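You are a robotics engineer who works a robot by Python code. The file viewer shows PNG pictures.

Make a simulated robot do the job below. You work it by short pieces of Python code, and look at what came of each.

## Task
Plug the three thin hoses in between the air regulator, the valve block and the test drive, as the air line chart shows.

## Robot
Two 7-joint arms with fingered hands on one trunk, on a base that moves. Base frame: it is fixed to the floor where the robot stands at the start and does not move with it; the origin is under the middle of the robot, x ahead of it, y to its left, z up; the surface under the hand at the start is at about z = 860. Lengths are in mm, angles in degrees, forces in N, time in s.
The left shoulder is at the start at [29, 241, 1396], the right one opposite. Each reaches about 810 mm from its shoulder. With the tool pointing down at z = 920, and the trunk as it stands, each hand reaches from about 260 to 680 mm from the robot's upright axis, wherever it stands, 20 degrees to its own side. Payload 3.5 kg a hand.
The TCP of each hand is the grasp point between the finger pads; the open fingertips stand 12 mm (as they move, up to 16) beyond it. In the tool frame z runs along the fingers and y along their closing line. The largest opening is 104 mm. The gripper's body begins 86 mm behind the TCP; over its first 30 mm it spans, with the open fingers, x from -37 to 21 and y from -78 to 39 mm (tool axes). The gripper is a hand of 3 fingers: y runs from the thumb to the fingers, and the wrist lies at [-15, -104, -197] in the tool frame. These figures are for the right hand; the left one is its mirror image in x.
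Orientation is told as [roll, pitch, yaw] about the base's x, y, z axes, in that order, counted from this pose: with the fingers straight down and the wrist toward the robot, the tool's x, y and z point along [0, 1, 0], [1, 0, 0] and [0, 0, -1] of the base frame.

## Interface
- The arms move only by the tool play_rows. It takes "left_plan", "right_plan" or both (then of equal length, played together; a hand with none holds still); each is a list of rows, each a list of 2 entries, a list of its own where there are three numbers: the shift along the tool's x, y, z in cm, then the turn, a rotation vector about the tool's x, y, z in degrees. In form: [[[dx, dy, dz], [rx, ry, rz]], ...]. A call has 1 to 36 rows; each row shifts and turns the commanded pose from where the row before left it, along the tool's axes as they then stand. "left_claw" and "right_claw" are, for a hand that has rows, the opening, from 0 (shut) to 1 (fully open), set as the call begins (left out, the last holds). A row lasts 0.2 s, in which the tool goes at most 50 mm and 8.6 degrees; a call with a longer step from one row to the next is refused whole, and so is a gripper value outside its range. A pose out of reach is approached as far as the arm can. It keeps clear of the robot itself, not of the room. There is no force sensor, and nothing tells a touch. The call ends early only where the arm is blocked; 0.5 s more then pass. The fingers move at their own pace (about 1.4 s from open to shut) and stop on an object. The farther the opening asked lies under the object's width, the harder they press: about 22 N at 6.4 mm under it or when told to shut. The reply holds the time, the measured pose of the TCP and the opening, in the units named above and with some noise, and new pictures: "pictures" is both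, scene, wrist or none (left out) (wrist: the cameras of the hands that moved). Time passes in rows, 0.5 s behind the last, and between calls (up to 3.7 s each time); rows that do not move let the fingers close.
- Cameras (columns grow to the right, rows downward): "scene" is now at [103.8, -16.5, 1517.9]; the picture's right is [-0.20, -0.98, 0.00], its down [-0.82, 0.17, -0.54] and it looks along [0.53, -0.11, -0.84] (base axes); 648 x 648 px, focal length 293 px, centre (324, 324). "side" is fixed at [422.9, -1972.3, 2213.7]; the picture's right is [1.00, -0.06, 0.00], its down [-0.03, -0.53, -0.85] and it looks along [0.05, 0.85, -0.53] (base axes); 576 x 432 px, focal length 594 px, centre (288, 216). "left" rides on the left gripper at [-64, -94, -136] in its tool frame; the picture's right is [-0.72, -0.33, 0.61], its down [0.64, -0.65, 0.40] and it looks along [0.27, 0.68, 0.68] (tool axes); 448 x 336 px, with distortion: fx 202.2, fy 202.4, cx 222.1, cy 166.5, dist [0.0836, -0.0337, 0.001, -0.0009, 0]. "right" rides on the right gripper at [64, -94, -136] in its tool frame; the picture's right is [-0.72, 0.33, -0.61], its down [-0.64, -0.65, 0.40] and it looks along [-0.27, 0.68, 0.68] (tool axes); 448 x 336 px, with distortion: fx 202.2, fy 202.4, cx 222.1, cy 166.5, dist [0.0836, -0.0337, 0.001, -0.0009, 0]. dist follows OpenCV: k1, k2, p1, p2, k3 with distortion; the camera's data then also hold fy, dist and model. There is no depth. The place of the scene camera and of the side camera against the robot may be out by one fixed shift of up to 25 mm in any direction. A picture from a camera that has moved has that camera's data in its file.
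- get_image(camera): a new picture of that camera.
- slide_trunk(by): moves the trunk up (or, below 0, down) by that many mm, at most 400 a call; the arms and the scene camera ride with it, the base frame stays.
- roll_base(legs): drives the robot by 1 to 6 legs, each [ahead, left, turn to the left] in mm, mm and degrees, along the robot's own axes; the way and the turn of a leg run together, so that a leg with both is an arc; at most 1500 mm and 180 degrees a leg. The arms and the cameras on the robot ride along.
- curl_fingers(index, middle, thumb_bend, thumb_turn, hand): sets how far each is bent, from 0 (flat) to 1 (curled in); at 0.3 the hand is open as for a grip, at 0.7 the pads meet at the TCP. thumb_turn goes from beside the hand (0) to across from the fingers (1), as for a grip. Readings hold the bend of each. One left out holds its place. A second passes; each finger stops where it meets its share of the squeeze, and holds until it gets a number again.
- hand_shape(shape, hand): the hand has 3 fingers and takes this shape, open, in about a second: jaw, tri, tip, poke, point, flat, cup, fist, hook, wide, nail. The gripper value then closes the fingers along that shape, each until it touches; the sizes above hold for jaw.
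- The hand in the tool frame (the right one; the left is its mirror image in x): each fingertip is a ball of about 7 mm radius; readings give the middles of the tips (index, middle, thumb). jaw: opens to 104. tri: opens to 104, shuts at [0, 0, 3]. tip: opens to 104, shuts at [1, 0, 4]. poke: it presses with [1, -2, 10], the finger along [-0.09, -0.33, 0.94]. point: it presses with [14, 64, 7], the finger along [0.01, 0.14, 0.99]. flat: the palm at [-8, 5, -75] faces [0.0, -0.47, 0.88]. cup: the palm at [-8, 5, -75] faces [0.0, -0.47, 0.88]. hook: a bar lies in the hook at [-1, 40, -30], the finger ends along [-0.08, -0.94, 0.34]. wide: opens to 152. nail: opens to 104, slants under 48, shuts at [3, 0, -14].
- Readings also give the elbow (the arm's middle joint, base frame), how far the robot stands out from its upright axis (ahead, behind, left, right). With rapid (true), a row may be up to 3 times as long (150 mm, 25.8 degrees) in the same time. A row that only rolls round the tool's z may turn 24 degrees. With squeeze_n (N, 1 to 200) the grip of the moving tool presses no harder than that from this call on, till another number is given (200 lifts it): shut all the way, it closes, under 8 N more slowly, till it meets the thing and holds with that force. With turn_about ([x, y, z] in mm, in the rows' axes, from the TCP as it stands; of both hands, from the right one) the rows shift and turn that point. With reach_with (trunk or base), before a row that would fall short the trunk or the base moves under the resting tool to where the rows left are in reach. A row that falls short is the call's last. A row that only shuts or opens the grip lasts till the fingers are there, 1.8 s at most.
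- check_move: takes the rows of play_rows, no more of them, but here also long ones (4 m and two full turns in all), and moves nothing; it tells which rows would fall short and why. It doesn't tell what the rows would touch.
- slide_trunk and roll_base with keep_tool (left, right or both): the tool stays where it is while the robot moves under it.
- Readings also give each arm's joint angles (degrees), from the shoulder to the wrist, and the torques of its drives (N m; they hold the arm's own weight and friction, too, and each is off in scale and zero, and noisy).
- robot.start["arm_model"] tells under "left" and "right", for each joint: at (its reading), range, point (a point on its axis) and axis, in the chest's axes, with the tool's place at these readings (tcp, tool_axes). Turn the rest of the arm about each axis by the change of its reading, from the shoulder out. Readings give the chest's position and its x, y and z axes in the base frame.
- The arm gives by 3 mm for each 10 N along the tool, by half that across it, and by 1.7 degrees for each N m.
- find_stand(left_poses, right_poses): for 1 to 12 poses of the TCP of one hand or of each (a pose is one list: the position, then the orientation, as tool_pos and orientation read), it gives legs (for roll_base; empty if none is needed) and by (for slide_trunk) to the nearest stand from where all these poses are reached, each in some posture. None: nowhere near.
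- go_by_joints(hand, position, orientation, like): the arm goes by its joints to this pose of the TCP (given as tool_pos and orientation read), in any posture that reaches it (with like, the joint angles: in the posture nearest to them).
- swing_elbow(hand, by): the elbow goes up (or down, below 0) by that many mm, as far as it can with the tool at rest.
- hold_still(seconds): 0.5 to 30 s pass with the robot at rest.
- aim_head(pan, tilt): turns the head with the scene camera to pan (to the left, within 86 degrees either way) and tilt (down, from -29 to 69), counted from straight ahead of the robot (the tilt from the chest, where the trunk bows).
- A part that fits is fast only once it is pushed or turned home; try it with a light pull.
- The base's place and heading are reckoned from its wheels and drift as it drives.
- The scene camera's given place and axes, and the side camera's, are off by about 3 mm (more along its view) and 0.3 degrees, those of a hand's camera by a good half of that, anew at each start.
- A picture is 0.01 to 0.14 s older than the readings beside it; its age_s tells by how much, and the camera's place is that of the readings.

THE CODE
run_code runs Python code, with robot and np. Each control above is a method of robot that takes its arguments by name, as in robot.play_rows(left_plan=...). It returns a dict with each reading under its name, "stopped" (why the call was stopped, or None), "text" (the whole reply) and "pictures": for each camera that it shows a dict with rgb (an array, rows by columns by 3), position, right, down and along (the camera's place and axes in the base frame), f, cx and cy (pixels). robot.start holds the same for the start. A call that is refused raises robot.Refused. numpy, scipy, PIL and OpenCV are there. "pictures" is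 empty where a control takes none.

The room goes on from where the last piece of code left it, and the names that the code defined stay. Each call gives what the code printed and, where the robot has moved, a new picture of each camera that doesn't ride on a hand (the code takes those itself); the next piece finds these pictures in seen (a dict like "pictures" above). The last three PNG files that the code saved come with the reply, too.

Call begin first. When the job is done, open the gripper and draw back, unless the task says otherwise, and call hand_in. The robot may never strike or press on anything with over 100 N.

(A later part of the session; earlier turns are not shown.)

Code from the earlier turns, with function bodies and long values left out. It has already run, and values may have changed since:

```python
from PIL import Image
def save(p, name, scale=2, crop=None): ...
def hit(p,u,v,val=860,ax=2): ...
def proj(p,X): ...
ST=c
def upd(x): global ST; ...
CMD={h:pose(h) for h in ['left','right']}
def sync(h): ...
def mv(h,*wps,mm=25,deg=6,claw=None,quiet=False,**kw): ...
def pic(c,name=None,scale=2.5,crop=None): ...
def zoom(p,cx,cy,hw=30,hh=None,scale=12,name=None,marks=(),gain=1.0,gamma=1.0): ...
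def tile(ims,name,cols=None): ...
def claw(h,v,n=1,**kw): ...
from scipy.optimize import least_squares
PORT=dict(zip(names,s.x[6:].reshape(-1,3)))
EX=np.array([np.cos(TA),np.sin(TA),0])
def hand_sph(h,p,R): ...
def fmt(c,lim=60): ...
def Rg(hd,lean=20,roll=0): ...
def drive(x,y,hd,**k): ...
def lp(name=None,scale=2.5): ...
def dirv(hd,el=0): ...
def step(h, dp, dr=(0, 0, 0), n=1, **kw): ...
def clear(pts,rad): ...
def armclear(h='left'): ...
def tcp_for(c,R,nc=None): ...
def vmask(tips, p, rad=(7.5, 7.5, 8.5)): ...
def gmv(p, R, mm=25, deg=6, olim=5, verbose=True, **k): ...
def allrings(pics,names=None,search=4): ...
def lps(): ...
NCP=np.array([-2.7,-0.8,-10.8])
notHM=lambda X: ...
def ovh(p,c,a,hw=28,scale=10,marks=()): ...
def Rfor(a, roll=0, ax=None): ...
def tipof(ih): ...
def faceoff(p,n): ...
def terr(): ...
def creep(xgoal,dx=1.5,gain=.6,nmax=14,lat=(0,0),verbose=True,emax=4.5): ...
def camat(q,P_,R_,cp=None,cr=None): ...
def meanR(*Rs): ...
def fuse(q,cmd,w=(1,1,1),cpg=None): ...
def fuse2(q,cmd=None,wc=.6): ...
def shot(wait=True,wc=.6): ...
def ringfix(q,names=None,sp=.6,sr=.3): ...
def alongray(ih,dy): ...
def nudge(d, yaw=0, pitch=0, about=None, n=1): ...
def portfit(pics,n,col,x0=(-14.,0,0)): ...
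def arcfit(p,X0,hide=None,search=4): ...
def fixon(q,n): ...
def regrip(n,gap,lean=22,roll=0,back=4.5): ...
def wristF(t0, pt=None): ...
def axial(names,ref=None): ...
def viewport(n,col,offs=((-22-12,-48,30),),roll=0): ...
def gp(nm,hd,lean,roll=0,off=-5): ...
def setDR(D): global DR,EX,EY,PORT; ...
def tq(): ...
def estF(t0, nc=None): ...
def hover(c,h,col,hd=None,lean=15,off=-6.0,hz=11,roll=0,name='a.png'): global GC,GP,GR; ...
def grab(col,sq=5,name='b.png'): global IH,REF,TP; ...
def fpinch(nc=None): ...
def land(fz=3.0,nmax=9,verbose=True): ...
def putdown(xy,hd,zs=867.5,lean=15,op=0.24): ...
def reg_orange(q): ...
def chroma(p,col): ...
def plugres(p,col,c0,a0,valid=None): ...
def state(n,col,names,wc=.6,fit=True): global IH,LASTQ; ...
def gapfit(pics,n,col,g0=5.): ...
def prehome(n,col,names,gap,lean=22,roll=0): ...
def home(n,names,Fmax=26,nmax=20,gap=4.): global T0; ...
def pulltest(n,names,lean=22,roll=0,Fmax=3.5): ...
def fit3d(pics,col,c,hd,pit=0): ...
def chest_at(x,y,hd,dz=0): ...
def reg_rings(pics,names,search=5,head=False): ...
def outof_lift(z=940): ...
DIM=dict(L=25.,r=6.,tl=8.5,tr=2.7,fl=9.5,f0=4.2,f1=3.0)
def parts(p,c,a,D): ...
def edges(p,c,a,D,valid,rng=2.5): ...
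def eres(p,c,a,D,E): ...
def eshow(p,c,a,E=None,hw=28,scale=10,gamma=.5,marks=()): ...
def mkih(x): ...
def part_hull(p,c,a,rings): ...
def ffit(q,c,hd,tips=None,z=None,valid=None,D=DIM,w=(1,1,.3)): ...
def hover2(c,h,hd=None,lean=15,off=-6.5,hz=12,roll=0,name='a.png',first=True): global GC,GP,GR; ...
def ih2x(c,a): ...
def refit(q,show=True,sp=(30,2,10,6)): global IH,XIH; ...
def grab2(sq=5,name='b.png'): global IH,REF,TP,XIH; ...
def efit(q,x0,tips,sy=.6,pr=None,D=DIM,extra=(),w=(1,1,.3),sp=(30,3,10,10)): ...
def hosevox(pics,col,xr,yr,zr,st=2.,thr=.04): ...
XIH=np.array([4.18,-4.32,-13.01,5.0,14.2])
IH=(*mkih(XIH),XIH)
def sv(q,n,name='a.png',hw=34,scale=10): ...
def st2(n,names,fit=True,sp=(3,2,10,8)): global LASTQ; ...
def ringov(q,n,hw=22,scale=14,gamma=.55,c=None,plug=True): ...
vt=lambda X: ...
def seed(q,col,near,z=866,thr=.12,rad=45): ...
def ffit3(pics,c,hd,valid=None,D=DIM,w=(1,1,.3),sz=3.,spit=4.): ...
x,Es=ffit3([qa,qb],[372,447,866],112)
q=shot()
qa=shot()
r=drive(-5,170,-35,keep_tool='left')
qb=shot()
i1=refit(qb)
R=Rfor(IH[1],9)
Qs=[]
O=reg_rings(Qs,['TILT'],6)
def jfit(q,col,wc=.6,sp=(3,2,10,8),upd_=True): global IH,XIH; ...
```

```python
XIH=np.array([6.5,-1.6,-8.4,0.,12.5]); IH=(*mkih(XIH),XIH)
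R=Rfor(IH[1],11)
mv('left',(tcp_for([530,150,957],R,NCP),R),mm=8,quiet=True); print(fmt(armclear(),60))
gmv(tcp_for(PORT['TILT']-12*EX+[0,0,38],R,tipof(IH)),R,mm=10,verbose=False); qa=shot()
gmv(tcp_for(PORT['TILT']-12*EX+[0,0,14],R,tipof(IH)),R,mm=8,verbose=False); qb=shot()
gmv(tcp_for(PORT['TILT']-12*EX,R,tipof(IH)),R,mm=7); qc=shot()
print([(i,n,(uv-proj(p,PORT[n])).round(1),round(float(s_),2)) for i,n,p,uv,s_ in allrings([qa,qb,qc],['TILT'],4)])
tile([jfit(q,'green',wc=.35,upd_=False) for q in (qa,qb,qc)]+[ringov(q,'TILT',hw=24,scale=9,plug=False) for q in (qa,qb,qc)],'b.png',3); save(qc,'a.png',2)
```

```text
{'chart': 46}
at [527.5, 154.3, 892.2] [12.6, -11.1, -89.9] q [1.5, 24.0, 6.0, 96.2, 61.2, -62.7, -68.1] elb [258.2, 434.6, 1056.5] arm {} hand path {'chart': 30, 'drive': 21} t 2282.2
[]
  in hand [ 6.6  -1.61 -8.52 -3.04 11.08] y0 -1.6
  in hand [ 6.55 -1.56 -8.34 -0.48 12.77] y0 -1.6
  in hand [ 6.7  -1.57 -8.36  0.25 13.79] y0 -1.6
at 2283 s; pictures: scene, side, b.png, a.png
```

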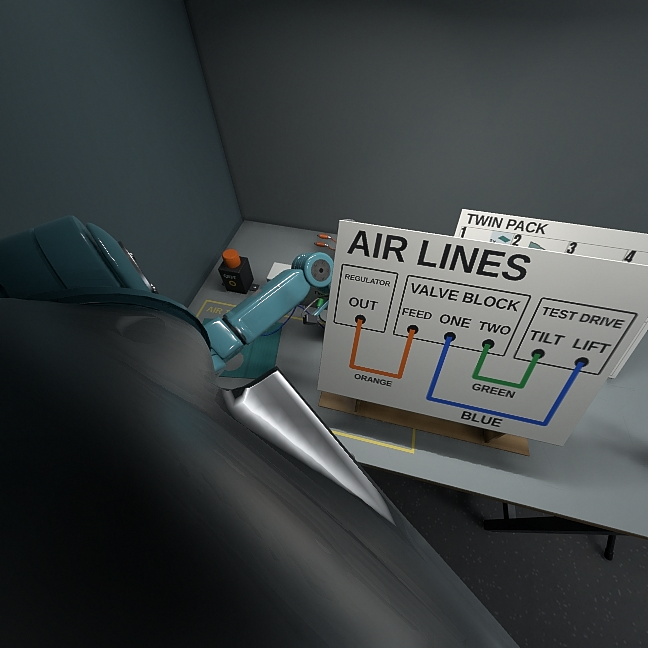

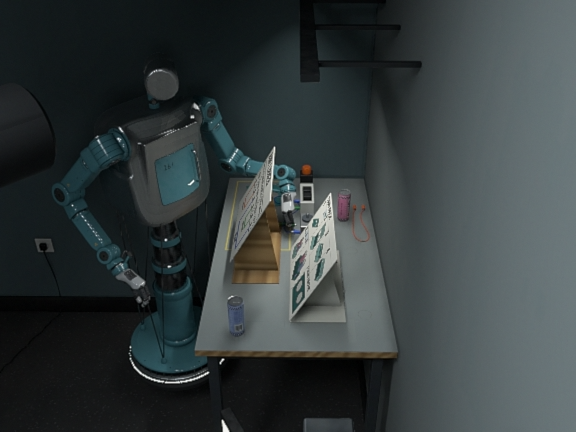

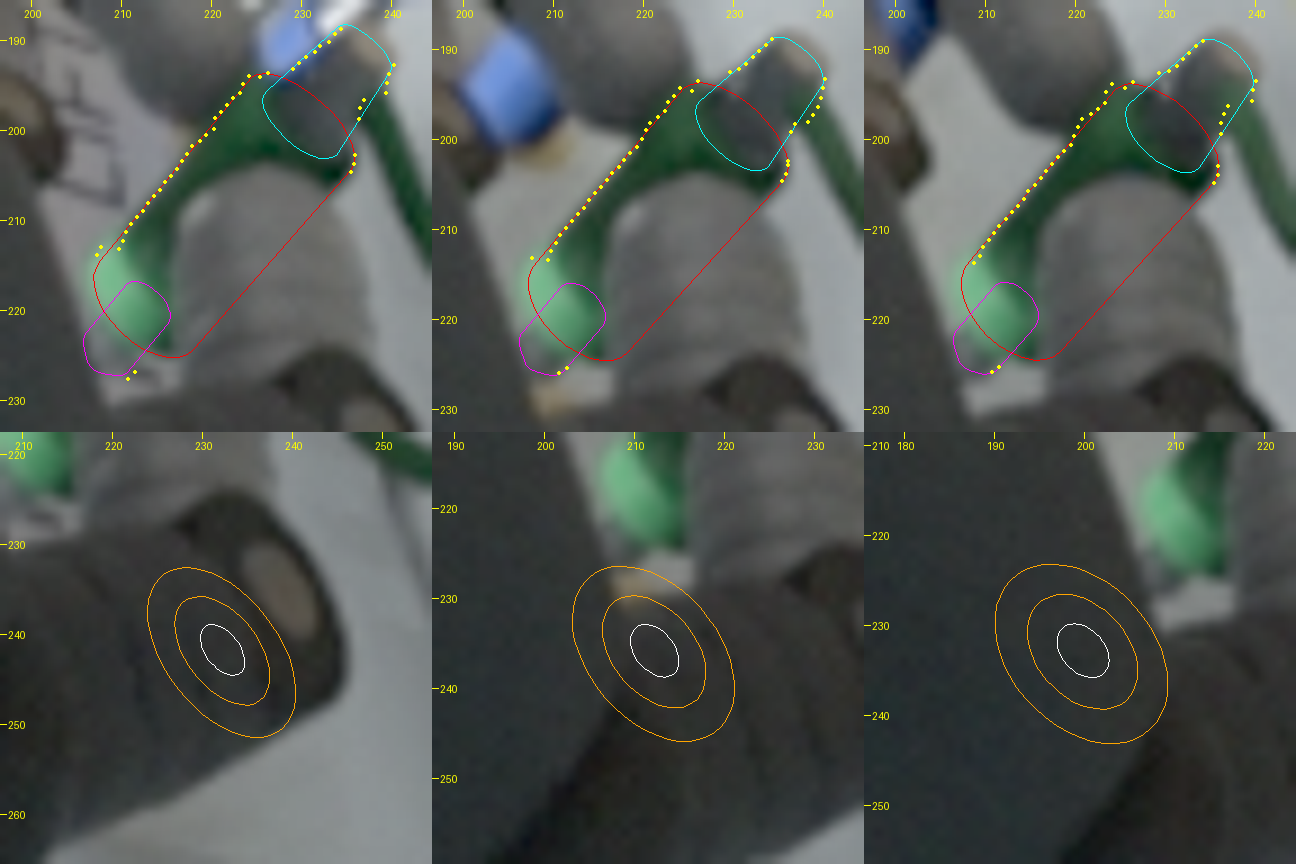

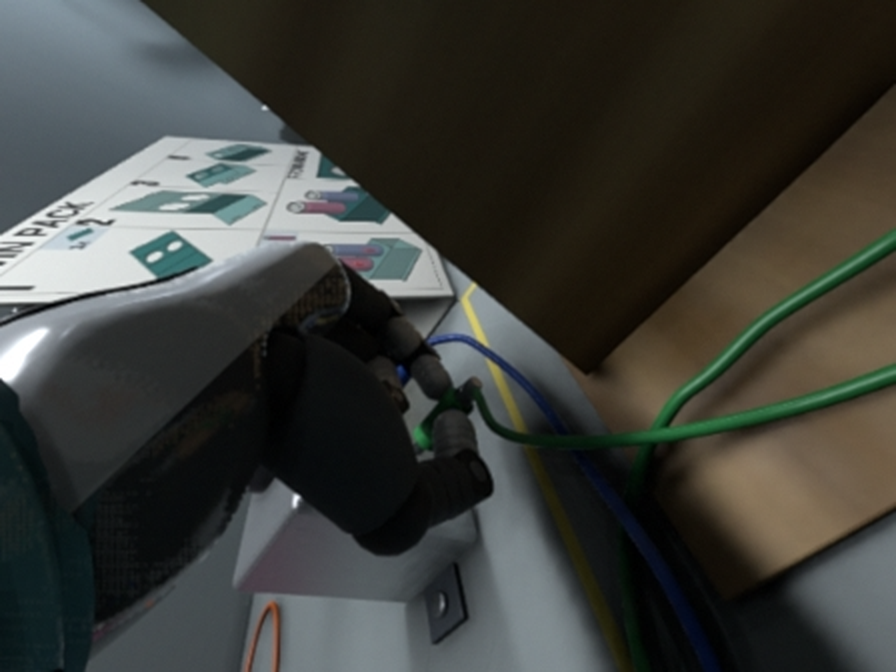

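```python
XIH=np.array([6.6,-1.6,-8.4,0.,13.]); IH=(*mkih(XIH),XIH); T0=tq()
e,yp,q=st2('TILT',None,fit=False)
nudge([-4.5-e[0],-.5*e[1],-.5*e[2]],n=3); e,yp,q=st2('TILT',None,fit=False); ims=[ringov(q,'TILT',hw=18,scale=12,c=(212,220))]
nudge([2.5,0,0]); e,yp,q=st2('TILT',None,fit=False); ims+=[ringov(q,'TILT',hw=18,scale=12,c=(212,220)),zoom(q,212,220,18,scale=12,gamma=.55)]
jfit(q,'green',wc=.35,upd_=False); tile(ims,'a.png',3)
```

```text
tip [-11.96   0.14  -0.29] yaw/pitch [ 0.12 -0.34] cmd-P [ 0.03 -0.1   0.11] fix None w 8.0 F -0.1 thumb [-3.2, -14.3, -15.3]
tip [-4.43  1.48 -0.1 ] yaw/pitch [ 0.13 -0.36] cmd-P [-0.03 -1.51  0.06] fix None w 8.0 F -0.0 thumb [-3.2, -14.3, -15.3]
tip [-2.92  0.63 -1.06] yaw/pitch [ 0.11 -0.38] cmd-P [ 0.96 -0.67  1.01] fix None w 8.0 F -0.1 thumb [-3.2, -14.3, -15.3]
  in hand [ 6.55 -1.59 -8.36 -0.43 13.08] y0 -1.6
at 2286 s; pictures: scene, side, a.png
```

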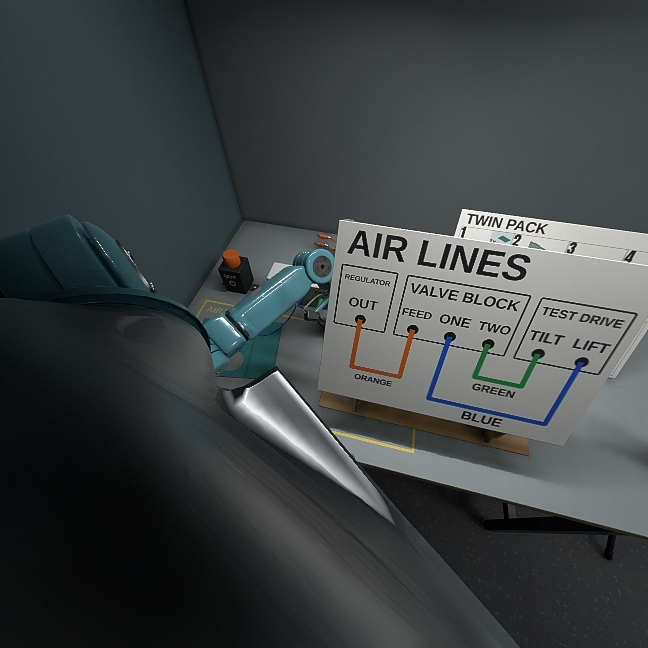

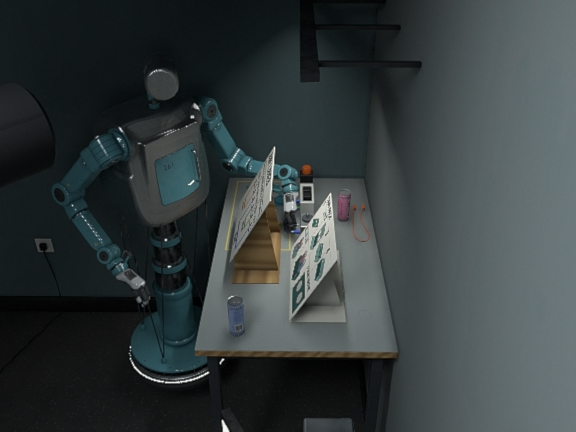

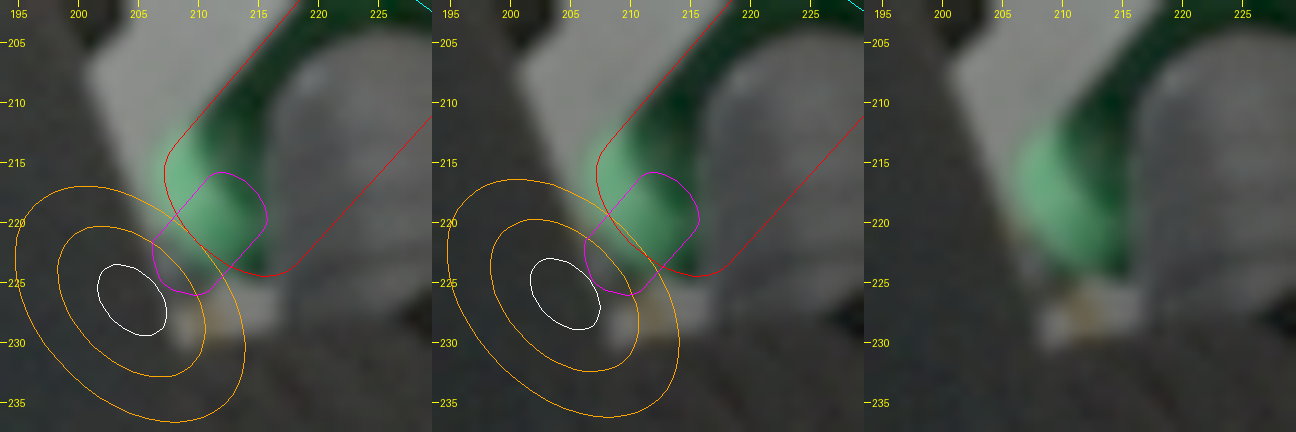

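```python
T0=tq(); ims=[]
nudge([1.5,-.4,.7])
for i in range(6):
    e,yp,q=st2('TILT',None,fit=False); ims.append(ringov(q,'TILT',hw=18,scale=9,c=(214,218)))
    if wristF(T0)>4.0: break
    nudge([1.5,0,0])
tile(ims,'a.png',3); jfit(q,'green',wc=.35,upd_=False); print(estF(T0))
zoom(q,214,218,18,scale=14,gamma=.55).save('b.png')
```

```text
tip [-1.58  0.51  0.36] yaw/pitch [ 0.13 -0.34] cmd-P [ 1.11 -0.93  0.3 ] fix None w 8.0 F 0.1 thumb [-3.2, -14.3, -15.3]
tip [-0.26  0.4   0.27] yaw/pitch [ 0.1  -0.43] cmd-P [ 1.31 -0.83  0.35] fix None w 8.0 F 0.1 thumb [-3.2, -14.3, -15.3]
tip [1.75 0.2  0.92] yaw/pitch [ 0.08 -0.39] cmd-P [ 0.79 -0.64 -0.27] fix None w 8.0 F 0.5 thumb [-3.2, -14.3, -15.3]
tip [3.59 1.09 0.56] yaw/pitch [ 0.09 -0.4 ] cmd-P [ 0.45 -1.53  0.08] fix None w 8.1 F 1.3 thumb [-3.2, -14.3, -15.3]
tip [4.09 1.12 0.88] yaw/pitch [ 0.09 -0.32] cmd-P [ 1.44 -1.56 -0.2 ] fix None w 8.1 F 1.8 thumb [-3.2, -14.3, -15.3]
tip [6.2  0.98 0.59] yaw/pitch [ 0.11 -0.37] cmd-P [ 0.84 -1.42  0.06] fix None w 8.0 F 1.2 thumb [-3.2, -14.3, -15.3]
  in hand [ 4.26 -1.8  -5.96 -2.15  6.85] y0 -1.6
[-0.19  0.23  0.18]
at 2292 s; pictures: scene, side, a.png, b.png
```

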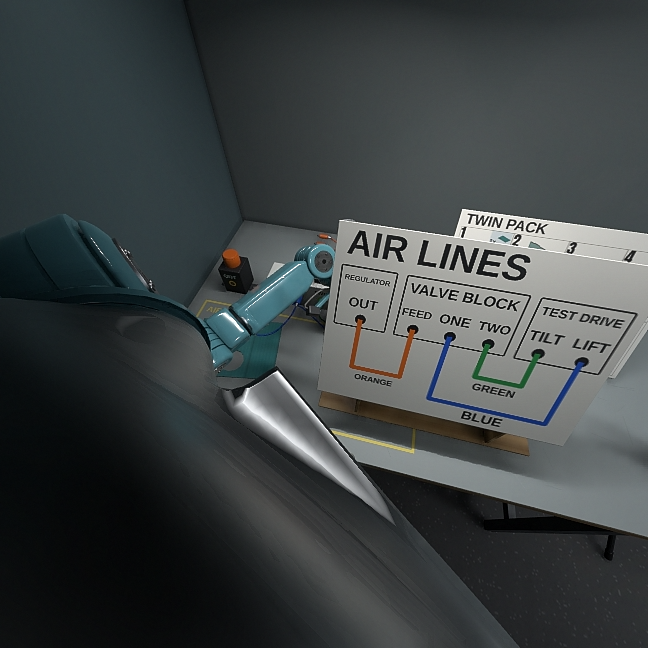

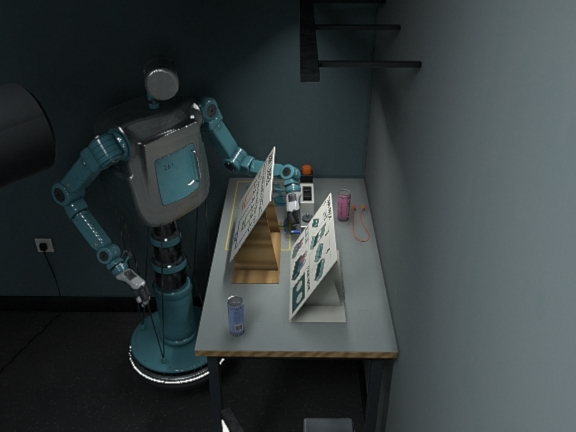

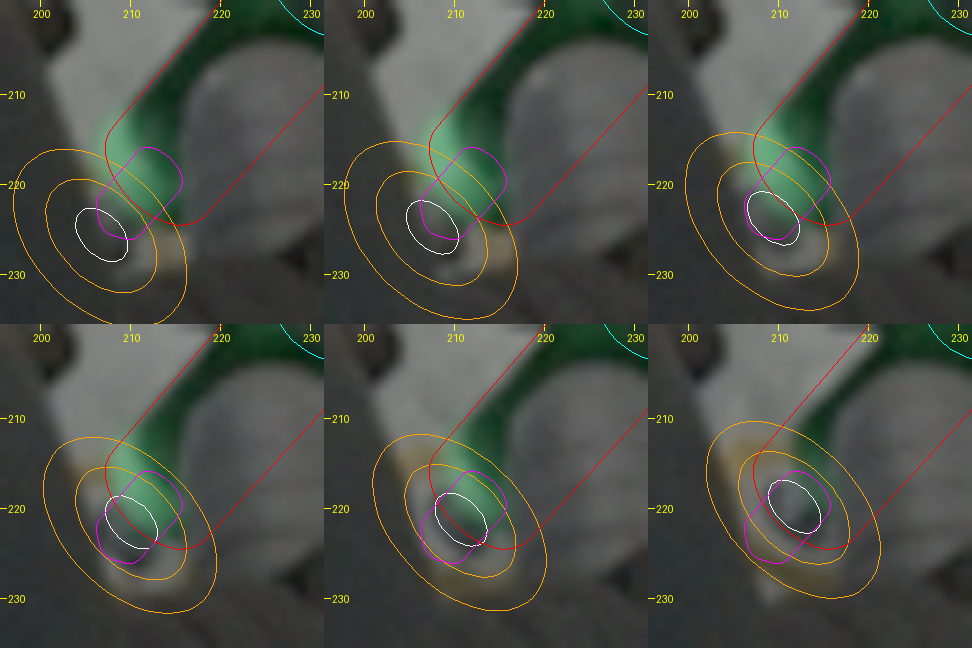

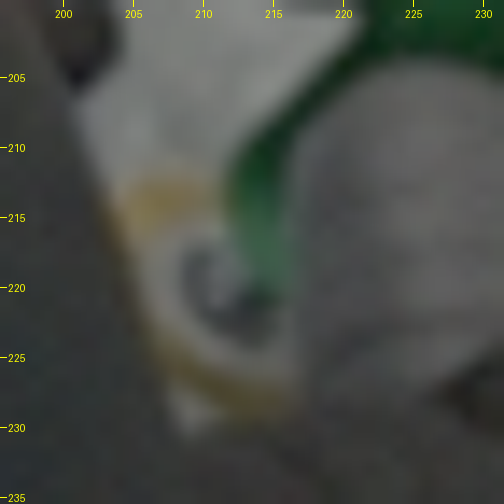

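```python
q1=fuse2(lp()); q1['tips']=ST['left_fingertips']
tile([zoom(q,228,208,32,scale=9,gamma=.5),zoom(q1,228,208,32,scale=9,gamma=.5)],'a.png'); save(q1,'b.png',2); print(ST['left_gripper_width'],ST['left_fingertips'])
```

```text
6.4 [[-3.8, 8.1, -14.8], [8.6, -2.7, -53.0], [-2.1, -12.2, -15.5]]
at 2293 s; pictures: a.png, b.png
```

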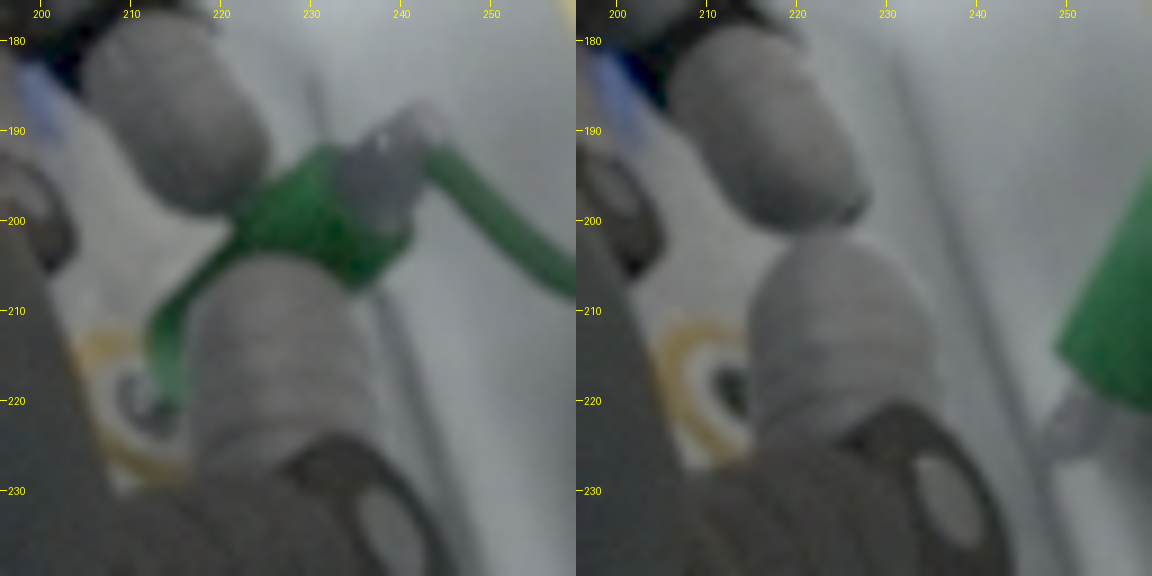

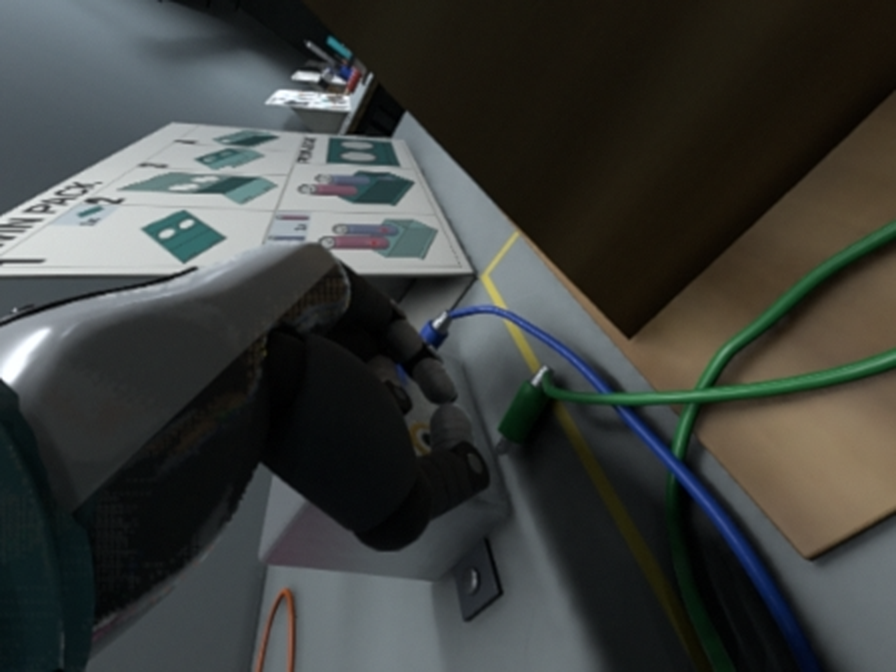

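```python
step('left',[-10,0,12],n=3); claw('left',0.22); qa=shot()
A=hit(q1,251,225,866); B=hit(q1,272,184,866); print(A,B,np.degrees(np.arctan2(*(A-B)[1::-1])))
hd0=np.degrees(np.arctan2(*(A-B)[1::-1])); c0=(A+B)/2
R=Rg(hd0,15,5); gmv(tcp_for([c0[0]-12,c0[1]+22,925],R,NCP),R,mm=10); qb=shot()
x,Es=ffit3([q1,qa,qb],c0,hd0,valid=notHM); print(x)
tile([eshow(q,x[:3],dirv(x[3],x[4]),E,hw=28,scale=8) for q,E in zip((q1,qa,qb),Es)],'b.png',3); save(qb,'a.png',2)
```

```text
[554.69 161.7  866.  ] [516.52 144.63 866.  ] 24.088271115421396
Traceback (most recent call last):
  File "code397", line 4, in <module>
    R=Rg(hd0,15,5); gmv(tcp_for([c0[0]-12,c0[1]+22,925],R,NCP),R,mm=10); qb=shot()
                    ~~~^^^^^^^^^^^^^^^^^^^^^^^^^^^^^^^^^^^^^^^^^^^^^^^^
  File "code267", line 8, in gmv
    assert min(mc.values())>olim, fmt(mc)
           ^^^^^^^^^^^^^^^^^^^^^
AssertionError: {'chart': 0, 'drive': 9, 'valve': 59}
at 2295 s; pictures: scene, side
```

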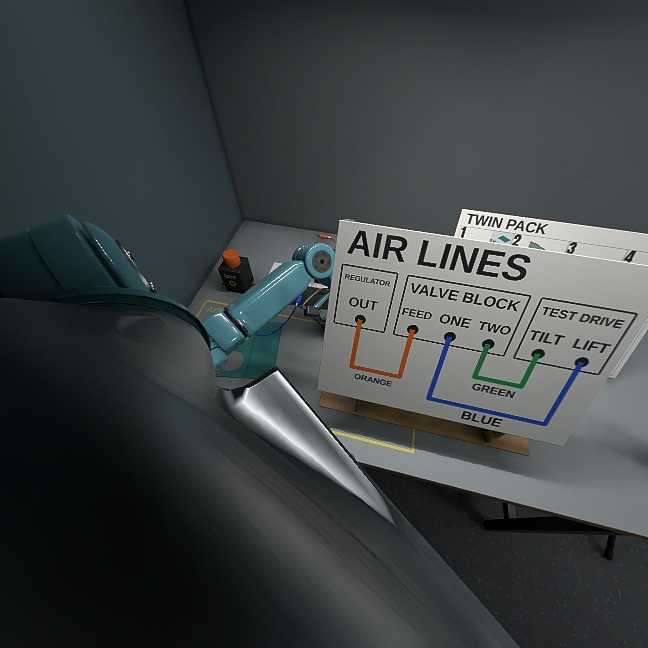

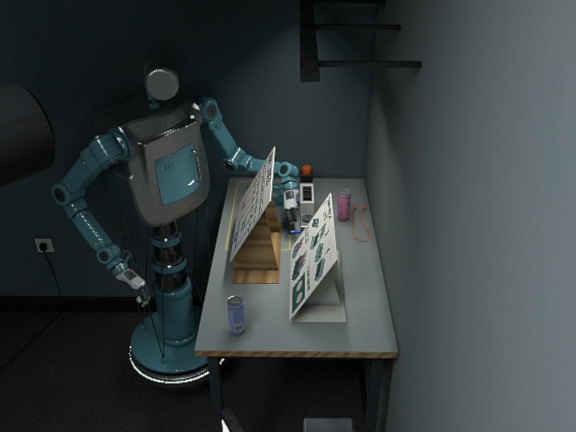

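```python
x,Es=ffit3([q1,qa],[535.5,153,867],24,valid=notHM,sz=1.); print(x)
tile([eshow(q,x[:3],dirv(x[3],x[4]),E,hw=28,scale=9) for q,E in zip((q1,qa),Es)],'b.png',3)
g=x[:3]-6.5*dirv(x[3])
for hd in (0,8,16,24):
  for lean in (4,9,14):
    R=Rg(hd,lean,0); print(hd,lean,[fmt(clear(*hand_sph('left',tcp_for(g+[0,0,dz],R,NCP),R)),35) for dz in (0,15,40)])
```

```text
[536.03 154.15 866.56  22.42   1.77]
0 4 [{'drive': -4, 'table': 14}, {'drive': 0, 'table': 29}, {'drive': 10}]
0 9 [{'chart': 34, 'drive': 3, 'table': 14}, {'drive': 6, 'table': 29}, {'drive': 13}]
0 14 [{'chart': 25, 'drive': 9, 'table': 14}, {'chart': 28, 'drive': 12, 'table': 29}, {'chart': 32, 'drive': 15}]
8 4 [{'drive': -3, 'table': 14}, {'drive': 0, 'table': 29}, {'drive': 5}]
8 9 [{'chart': 29, 'drive': 3, 'table': 14}, {'chart': 31, 'drive': 5, 'table': 29}, {'drive': 8}]
8 14 [{'chart': 20, 'drive': 10, 'table': 14}, {'chart': 23, 'drive': 10, 'table': 29}, {'chart': 27, 'drive': 10}]
16 4 [{'chart': 33, 'drive': -3, 'table': 14}, {'chart': 33, 'drive': -3, 'table': 29}, {'chart': 33, 'drive': 0}]
16 9 [{'chart': 24, 'drive': 2, 'table': 14}, {'chart': 27, 'drive': 2, 'table': 29}, {'chart': 31, 'drive': 2}]
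16 14 [{'chart': 15, 'drive': 4, 'table': 14}, {'chart': 18, 'drive': 5, 'table': 29}, {'chart': 21, 'drive': 4}]
24 4 [{'chart': 20, 'drive': -6, 'table': 14}, {'chart': 20, 'drive': -6, 'table': 29}, {'chart': 20, 'drive': -5}]
24 9 [{'chart': 16, 'drive': -3, 'table': 14}, {'chart': 16, 'drive': -3, 'table': 29}, {'chart': 16, 'drive': -3}]
24 14 [{'chart': 11, 'drive': -1, 'table': 14}, {'chart': 12, 'drive': 0, 'table': 29}, {'chart': 10, 'drive': -1}]
at 2295 s; pictures: b.png
```

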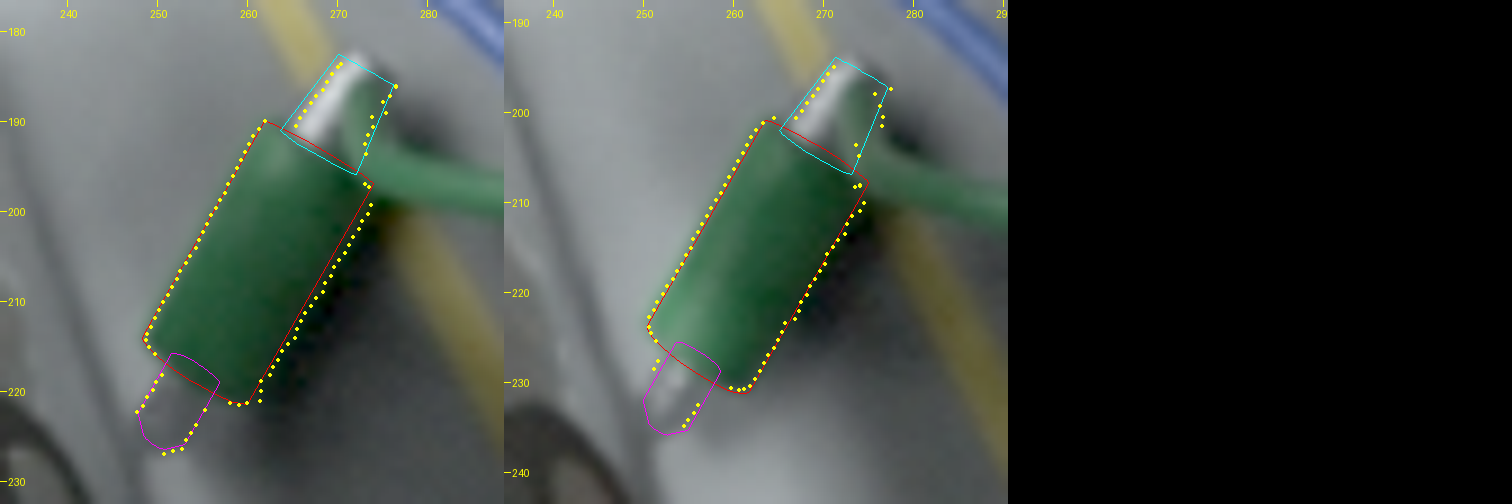

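```python
PC=(x[:3].copy(),x[3])
R=Rg(0,12,14); gmv(tcp_for([528,160,955],R,NCP),R,mm=12,verbose=False)
upd(robot.hand_shape(shape='poke',hand='left')); print(ST['left_fingertips'],ST['left_gripper_width'])
PK=np.array(ST['left_fingertips'][0]); q=shot(); save(q,'a.png',2)
for roll in (10,15,20):
  for lean in (10,14,18):
    R=Rg(0,lean,roll); print(roll,lean,[fmt(clear(*hand_sph('left',tcp_for(w,R,PK),R)),35) for w in ([537,137,905],[537,137,869],[537,180,869])],(tcp_for([537,137,869],R,PK)+R@[3,38,-35]).round())
```

```text
[[-2.6, 4.1, 3.5], [9.8, -3.2, -44.4], [-12.1, 1.3, -37.6]] 0.0
10 10 [{'drive': 10}, {'drive': 2, 'table': 31}, {'drive': 5, 'valve': 21, 'table': 31}] [536. 110. 913.]
10 14 [{'drive': 12}, {'chart': 33, 'drive': 8, 'table': 31}, {'drive': 10, 'valve': 26, 'table': 31}] [533. 110. 913.]
10 18 [{'chart': 31, 'drive': 15}, {'chart': 26, 'drive': 13, 'table': 30}, {'drive': 14, 'valve': 31, 'table': 30}] [530. 110. 913.]
15 10 [{'drive': 10}, {'drive': 1, 'valve': 28, 'table': 26}, {'drive': 5, 'valve': 13, 'table': 26}] [536. 114. 915.]
15 14 [{'drive': 13}, {'chart': 33, 'drive': 7, 'table': 26}, {'drive': 10, 'valve': 19, 'table': 26}] [533. 114. 915.]
15 18 [{'chart': 33, 'drive': 15}, {'chart': 27, 'drive': 13, 'table': 25}, {'drive': 14, 'valve': 25, 'table': 25}] [530. 114. 915.]
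20 10 [{'drive': 11}, {'drive': 1, 'valve': 18, 'table': 22}, {'drive': 5, 'valve': 7, 'table': 22}] [536. 118. 917.]
20 14 [{'drive': 13}, {'chart': 33, 'drive': 7, 'valve': 26, 'table': 21}, {'drive': 10, 'valve': 13, 'table': 21}] [533. 118. 917.]
20 18 [{'chart': 33, 'drive': 16}, {'chart': 27, 'drive': 12, 'valve': 34, 'table': 21}, {'drive': 14, 'valve': 19, 'table': 21}] [530. 118. 917.]
at 2299 s; pictures: scene, side, a.png
```

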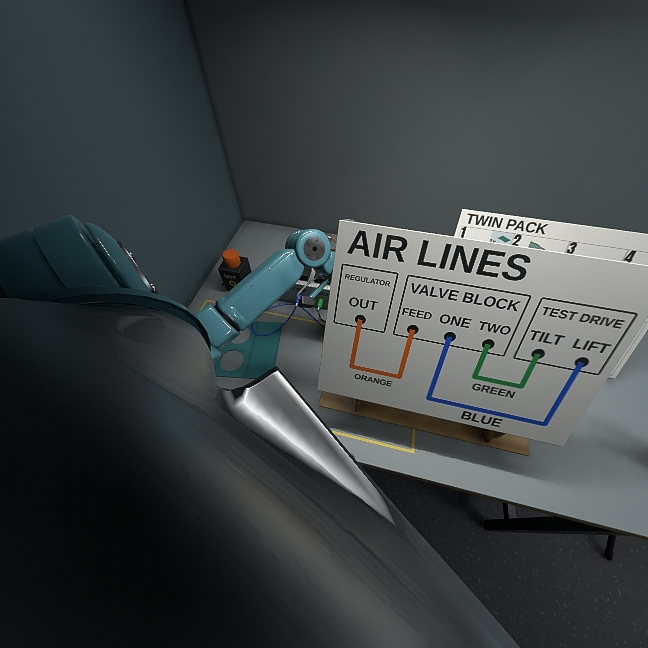

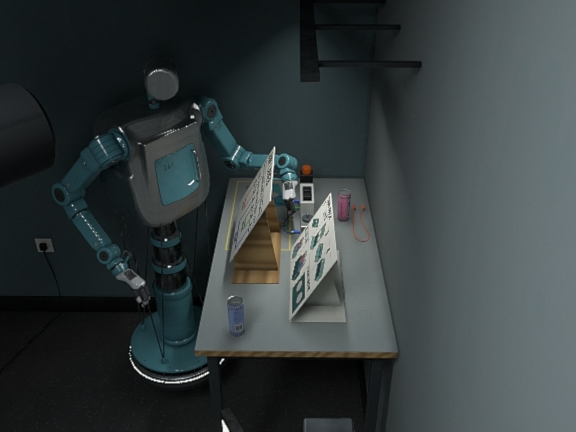

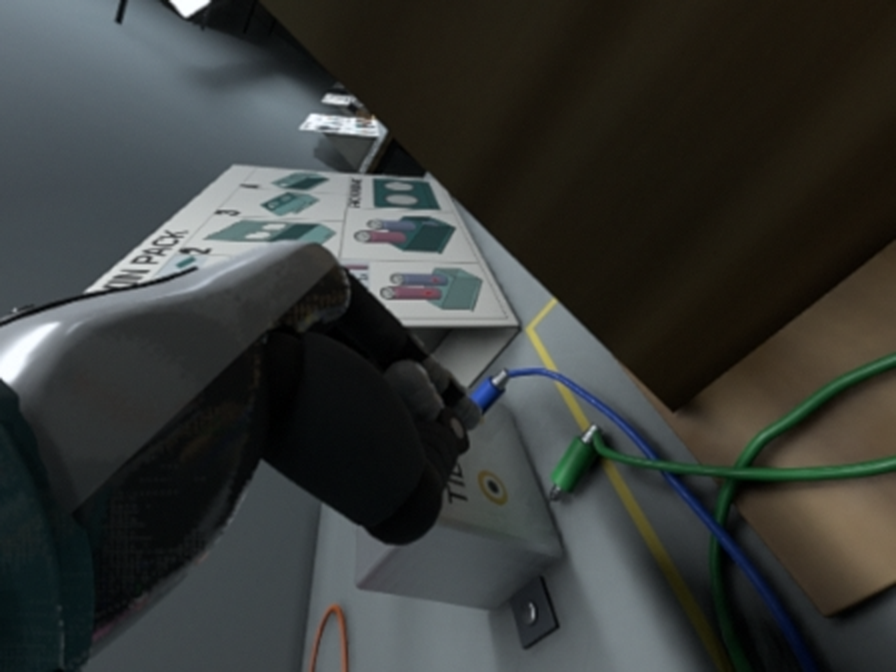

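```python
R=Rg(0,15,18)
gmv(tcp_for([535,137,915],R,PK),R,mm=10,verbose=False); upd(robot.hold_still(seconds=.5)); T0=tq()
for z in (900,888,878,872,869.5):
    mv('left',(tcp_for([535,137,z],R,PK),R),mm=7,quiet=True); F=estF(T0,PK); print(z,fpinch(PK),F)
    if np.linalg.norm(F)>4: break
qa=shot()
if np.linalg.norm(F)<4:
    mv('left',(tcp_for([533.5,156,869.5],R,PK),R),mm=4,quiet=True); print(fpinch(PK),estF(T0,PK))
qb=shot(); tile([zoom(q,235,215,50,scale=6,gamma=.5) for q in (qa,qb)],'a.png')
```

```text
900 [534.01 137.85 900.45] [ 0.45 -1.15 -0.73]
888 [533.89 137.93 887.53] [ 0.2  -0.79 -0.46]
878 [534.02 138.22 878.15] [-0.58  0.39 -0.06]
872 [534.55 138.68 871.06] [ 0.33 -1.15 -1.43]
869.5 [534.86 138.49 868.19] [ 0.14 -1.23 -1.14]
[532.21 157.2  869.85] [-0.96  0.92  0.27]
at 2306 s; pictures: scene, side, a.png
```

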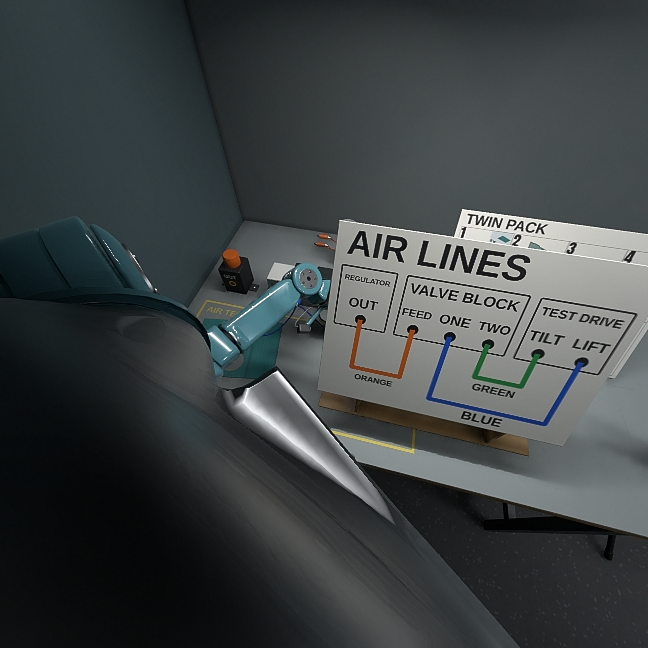

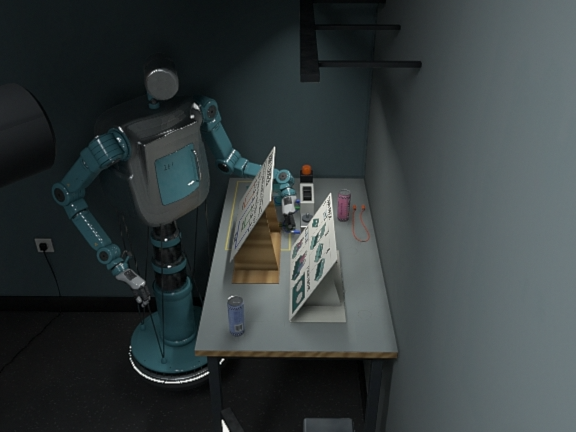

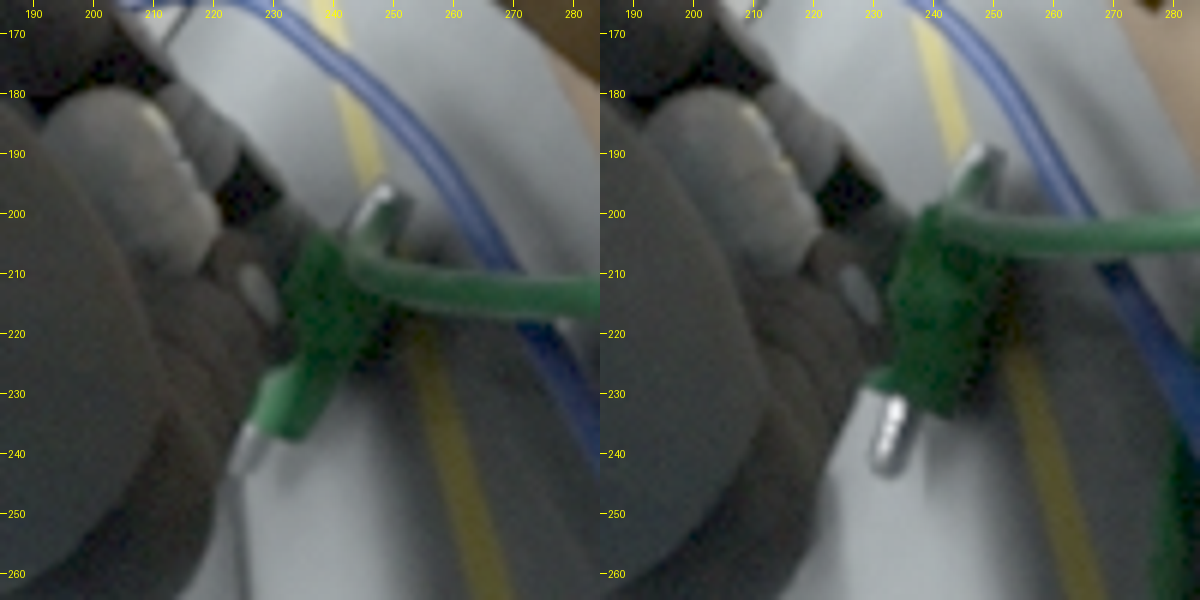

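```python
def pose2(q,tip,fer,z=866.5):
    A=hit(q,*tip,z); B=hit(q,*fer,z); return (A+B)/2,float(np.degrees(np.arctan2(*(A-B)[1::-1]))),np.linalg.norm(A-B)
c,h,L=pose2(qb,(232,243),(249,190)); print(c,h,L)
allv=lambda X:np.ones(len(X),bool)
def pushfit(q,c,h):
    vm=lambda X:X[:,0]>(236-(X[:,1]-215)*0.45)*(X[:,1]<232)
    return ffit(q,c,h,valid=vm)
c,h,E=pushfit(qb,c,h); print(c,h)
n=dirv(h+90); P1=c-13*dirv(h)-16*n; P1[2]=869.5; print(P1)
mv('left',(tcp_for([534.5,152,869.5],R,PK),R),(tcp_for(P1,R,PK),R),mm=5,quiet=True)
P2=P1+[-0,14,0]; mv('left',(tcp_for(P2,R,PK),R),mm=4,quiet=True); qc=shot(); print(fpinch(PK),estF(T0,PK))
tile([eshow(qb,c,dirv(h),E,hw=50,scale=6),zoom(qc,235,215,50,scale=6,gamma=.5)],'a.png')
```

```text
[527.59 174.06 866.5 ] 43.439587373454856 43.3973566548529
[527.82 175.01 866.5 ] 43.6102379749395
[529.44 154.46 869.5 ]
[528.76 169.29 868.72] [-0.67  0.68  0.33]
at 2309 s; pictures: scene, side, a.png
```

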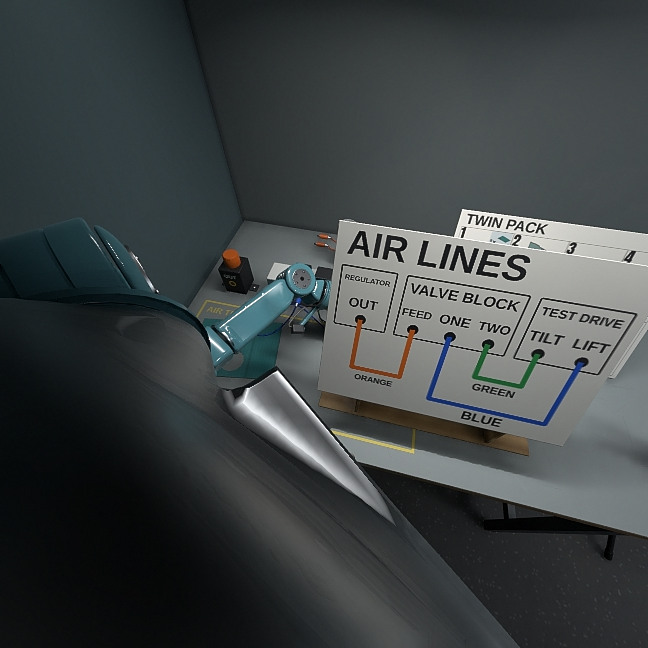

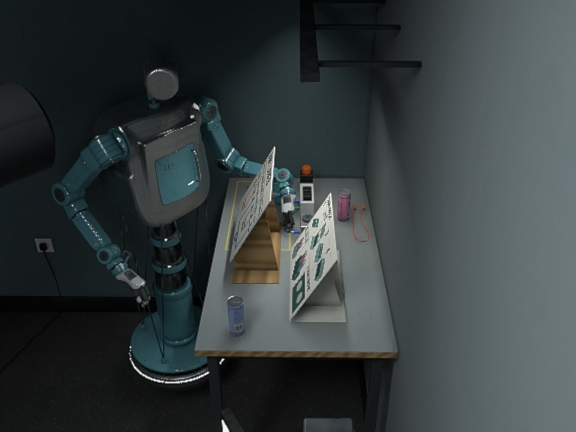

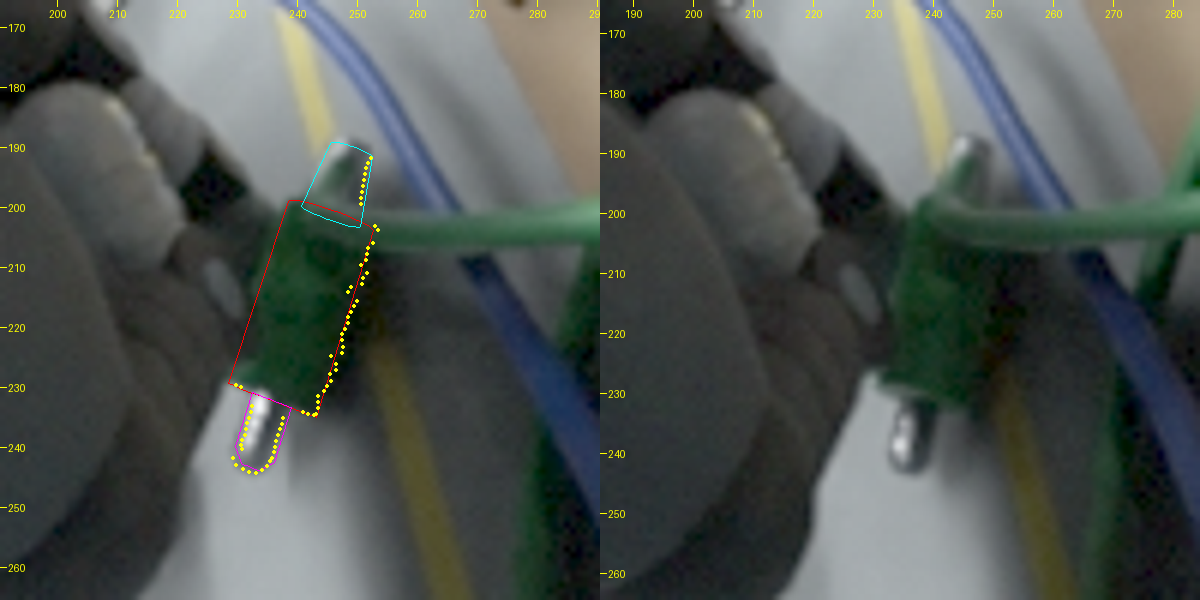

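```python
c,h,L=pose2(qc,(235.5,242.5),(247,188)); c,h,E=pushfit(qc,c,h); print(c,h)
n=dirv(h+90); P1=c-19*dirv(h)-13.5*n; P1[2]=869.; print(P1)
p0=CMD['left'][0]+R@PK
mv('left',(tcp_for(p0+[1,-3,0],R,PK),R),(tcp_for(P1,R,PK),R),mm=5,quiet=True)
P2=P1+[0,17,0]; mv('left',(tcp_for(P2,R,PK),R),mm=4,quiet=True); qd=shot(); print(fpinch(PK),estF(T0,PK))
mv('left',(tcp_for(P2+[3,-3,0],R,PK),R),(tcp_for(P2+[8,-3,38],R,PK),R),mm=8,quiet=True); qe=shot()
tile([zoom(qd,235,215,50,scale=6,gamma=.5),zoom(qe,265,235,50,scale=6,gamma=.5)],'a.png'); save(qe,'b.png',2)
```

```text
[522.34 187.81 866.5 ] 53.24825771694995
[521.79 164.51 869.  ]
[521.49 182.61 869.2 ] [-0.78  0.77  0.17]
at 2314 s; pictures: scene, side, a.png, b.png
```

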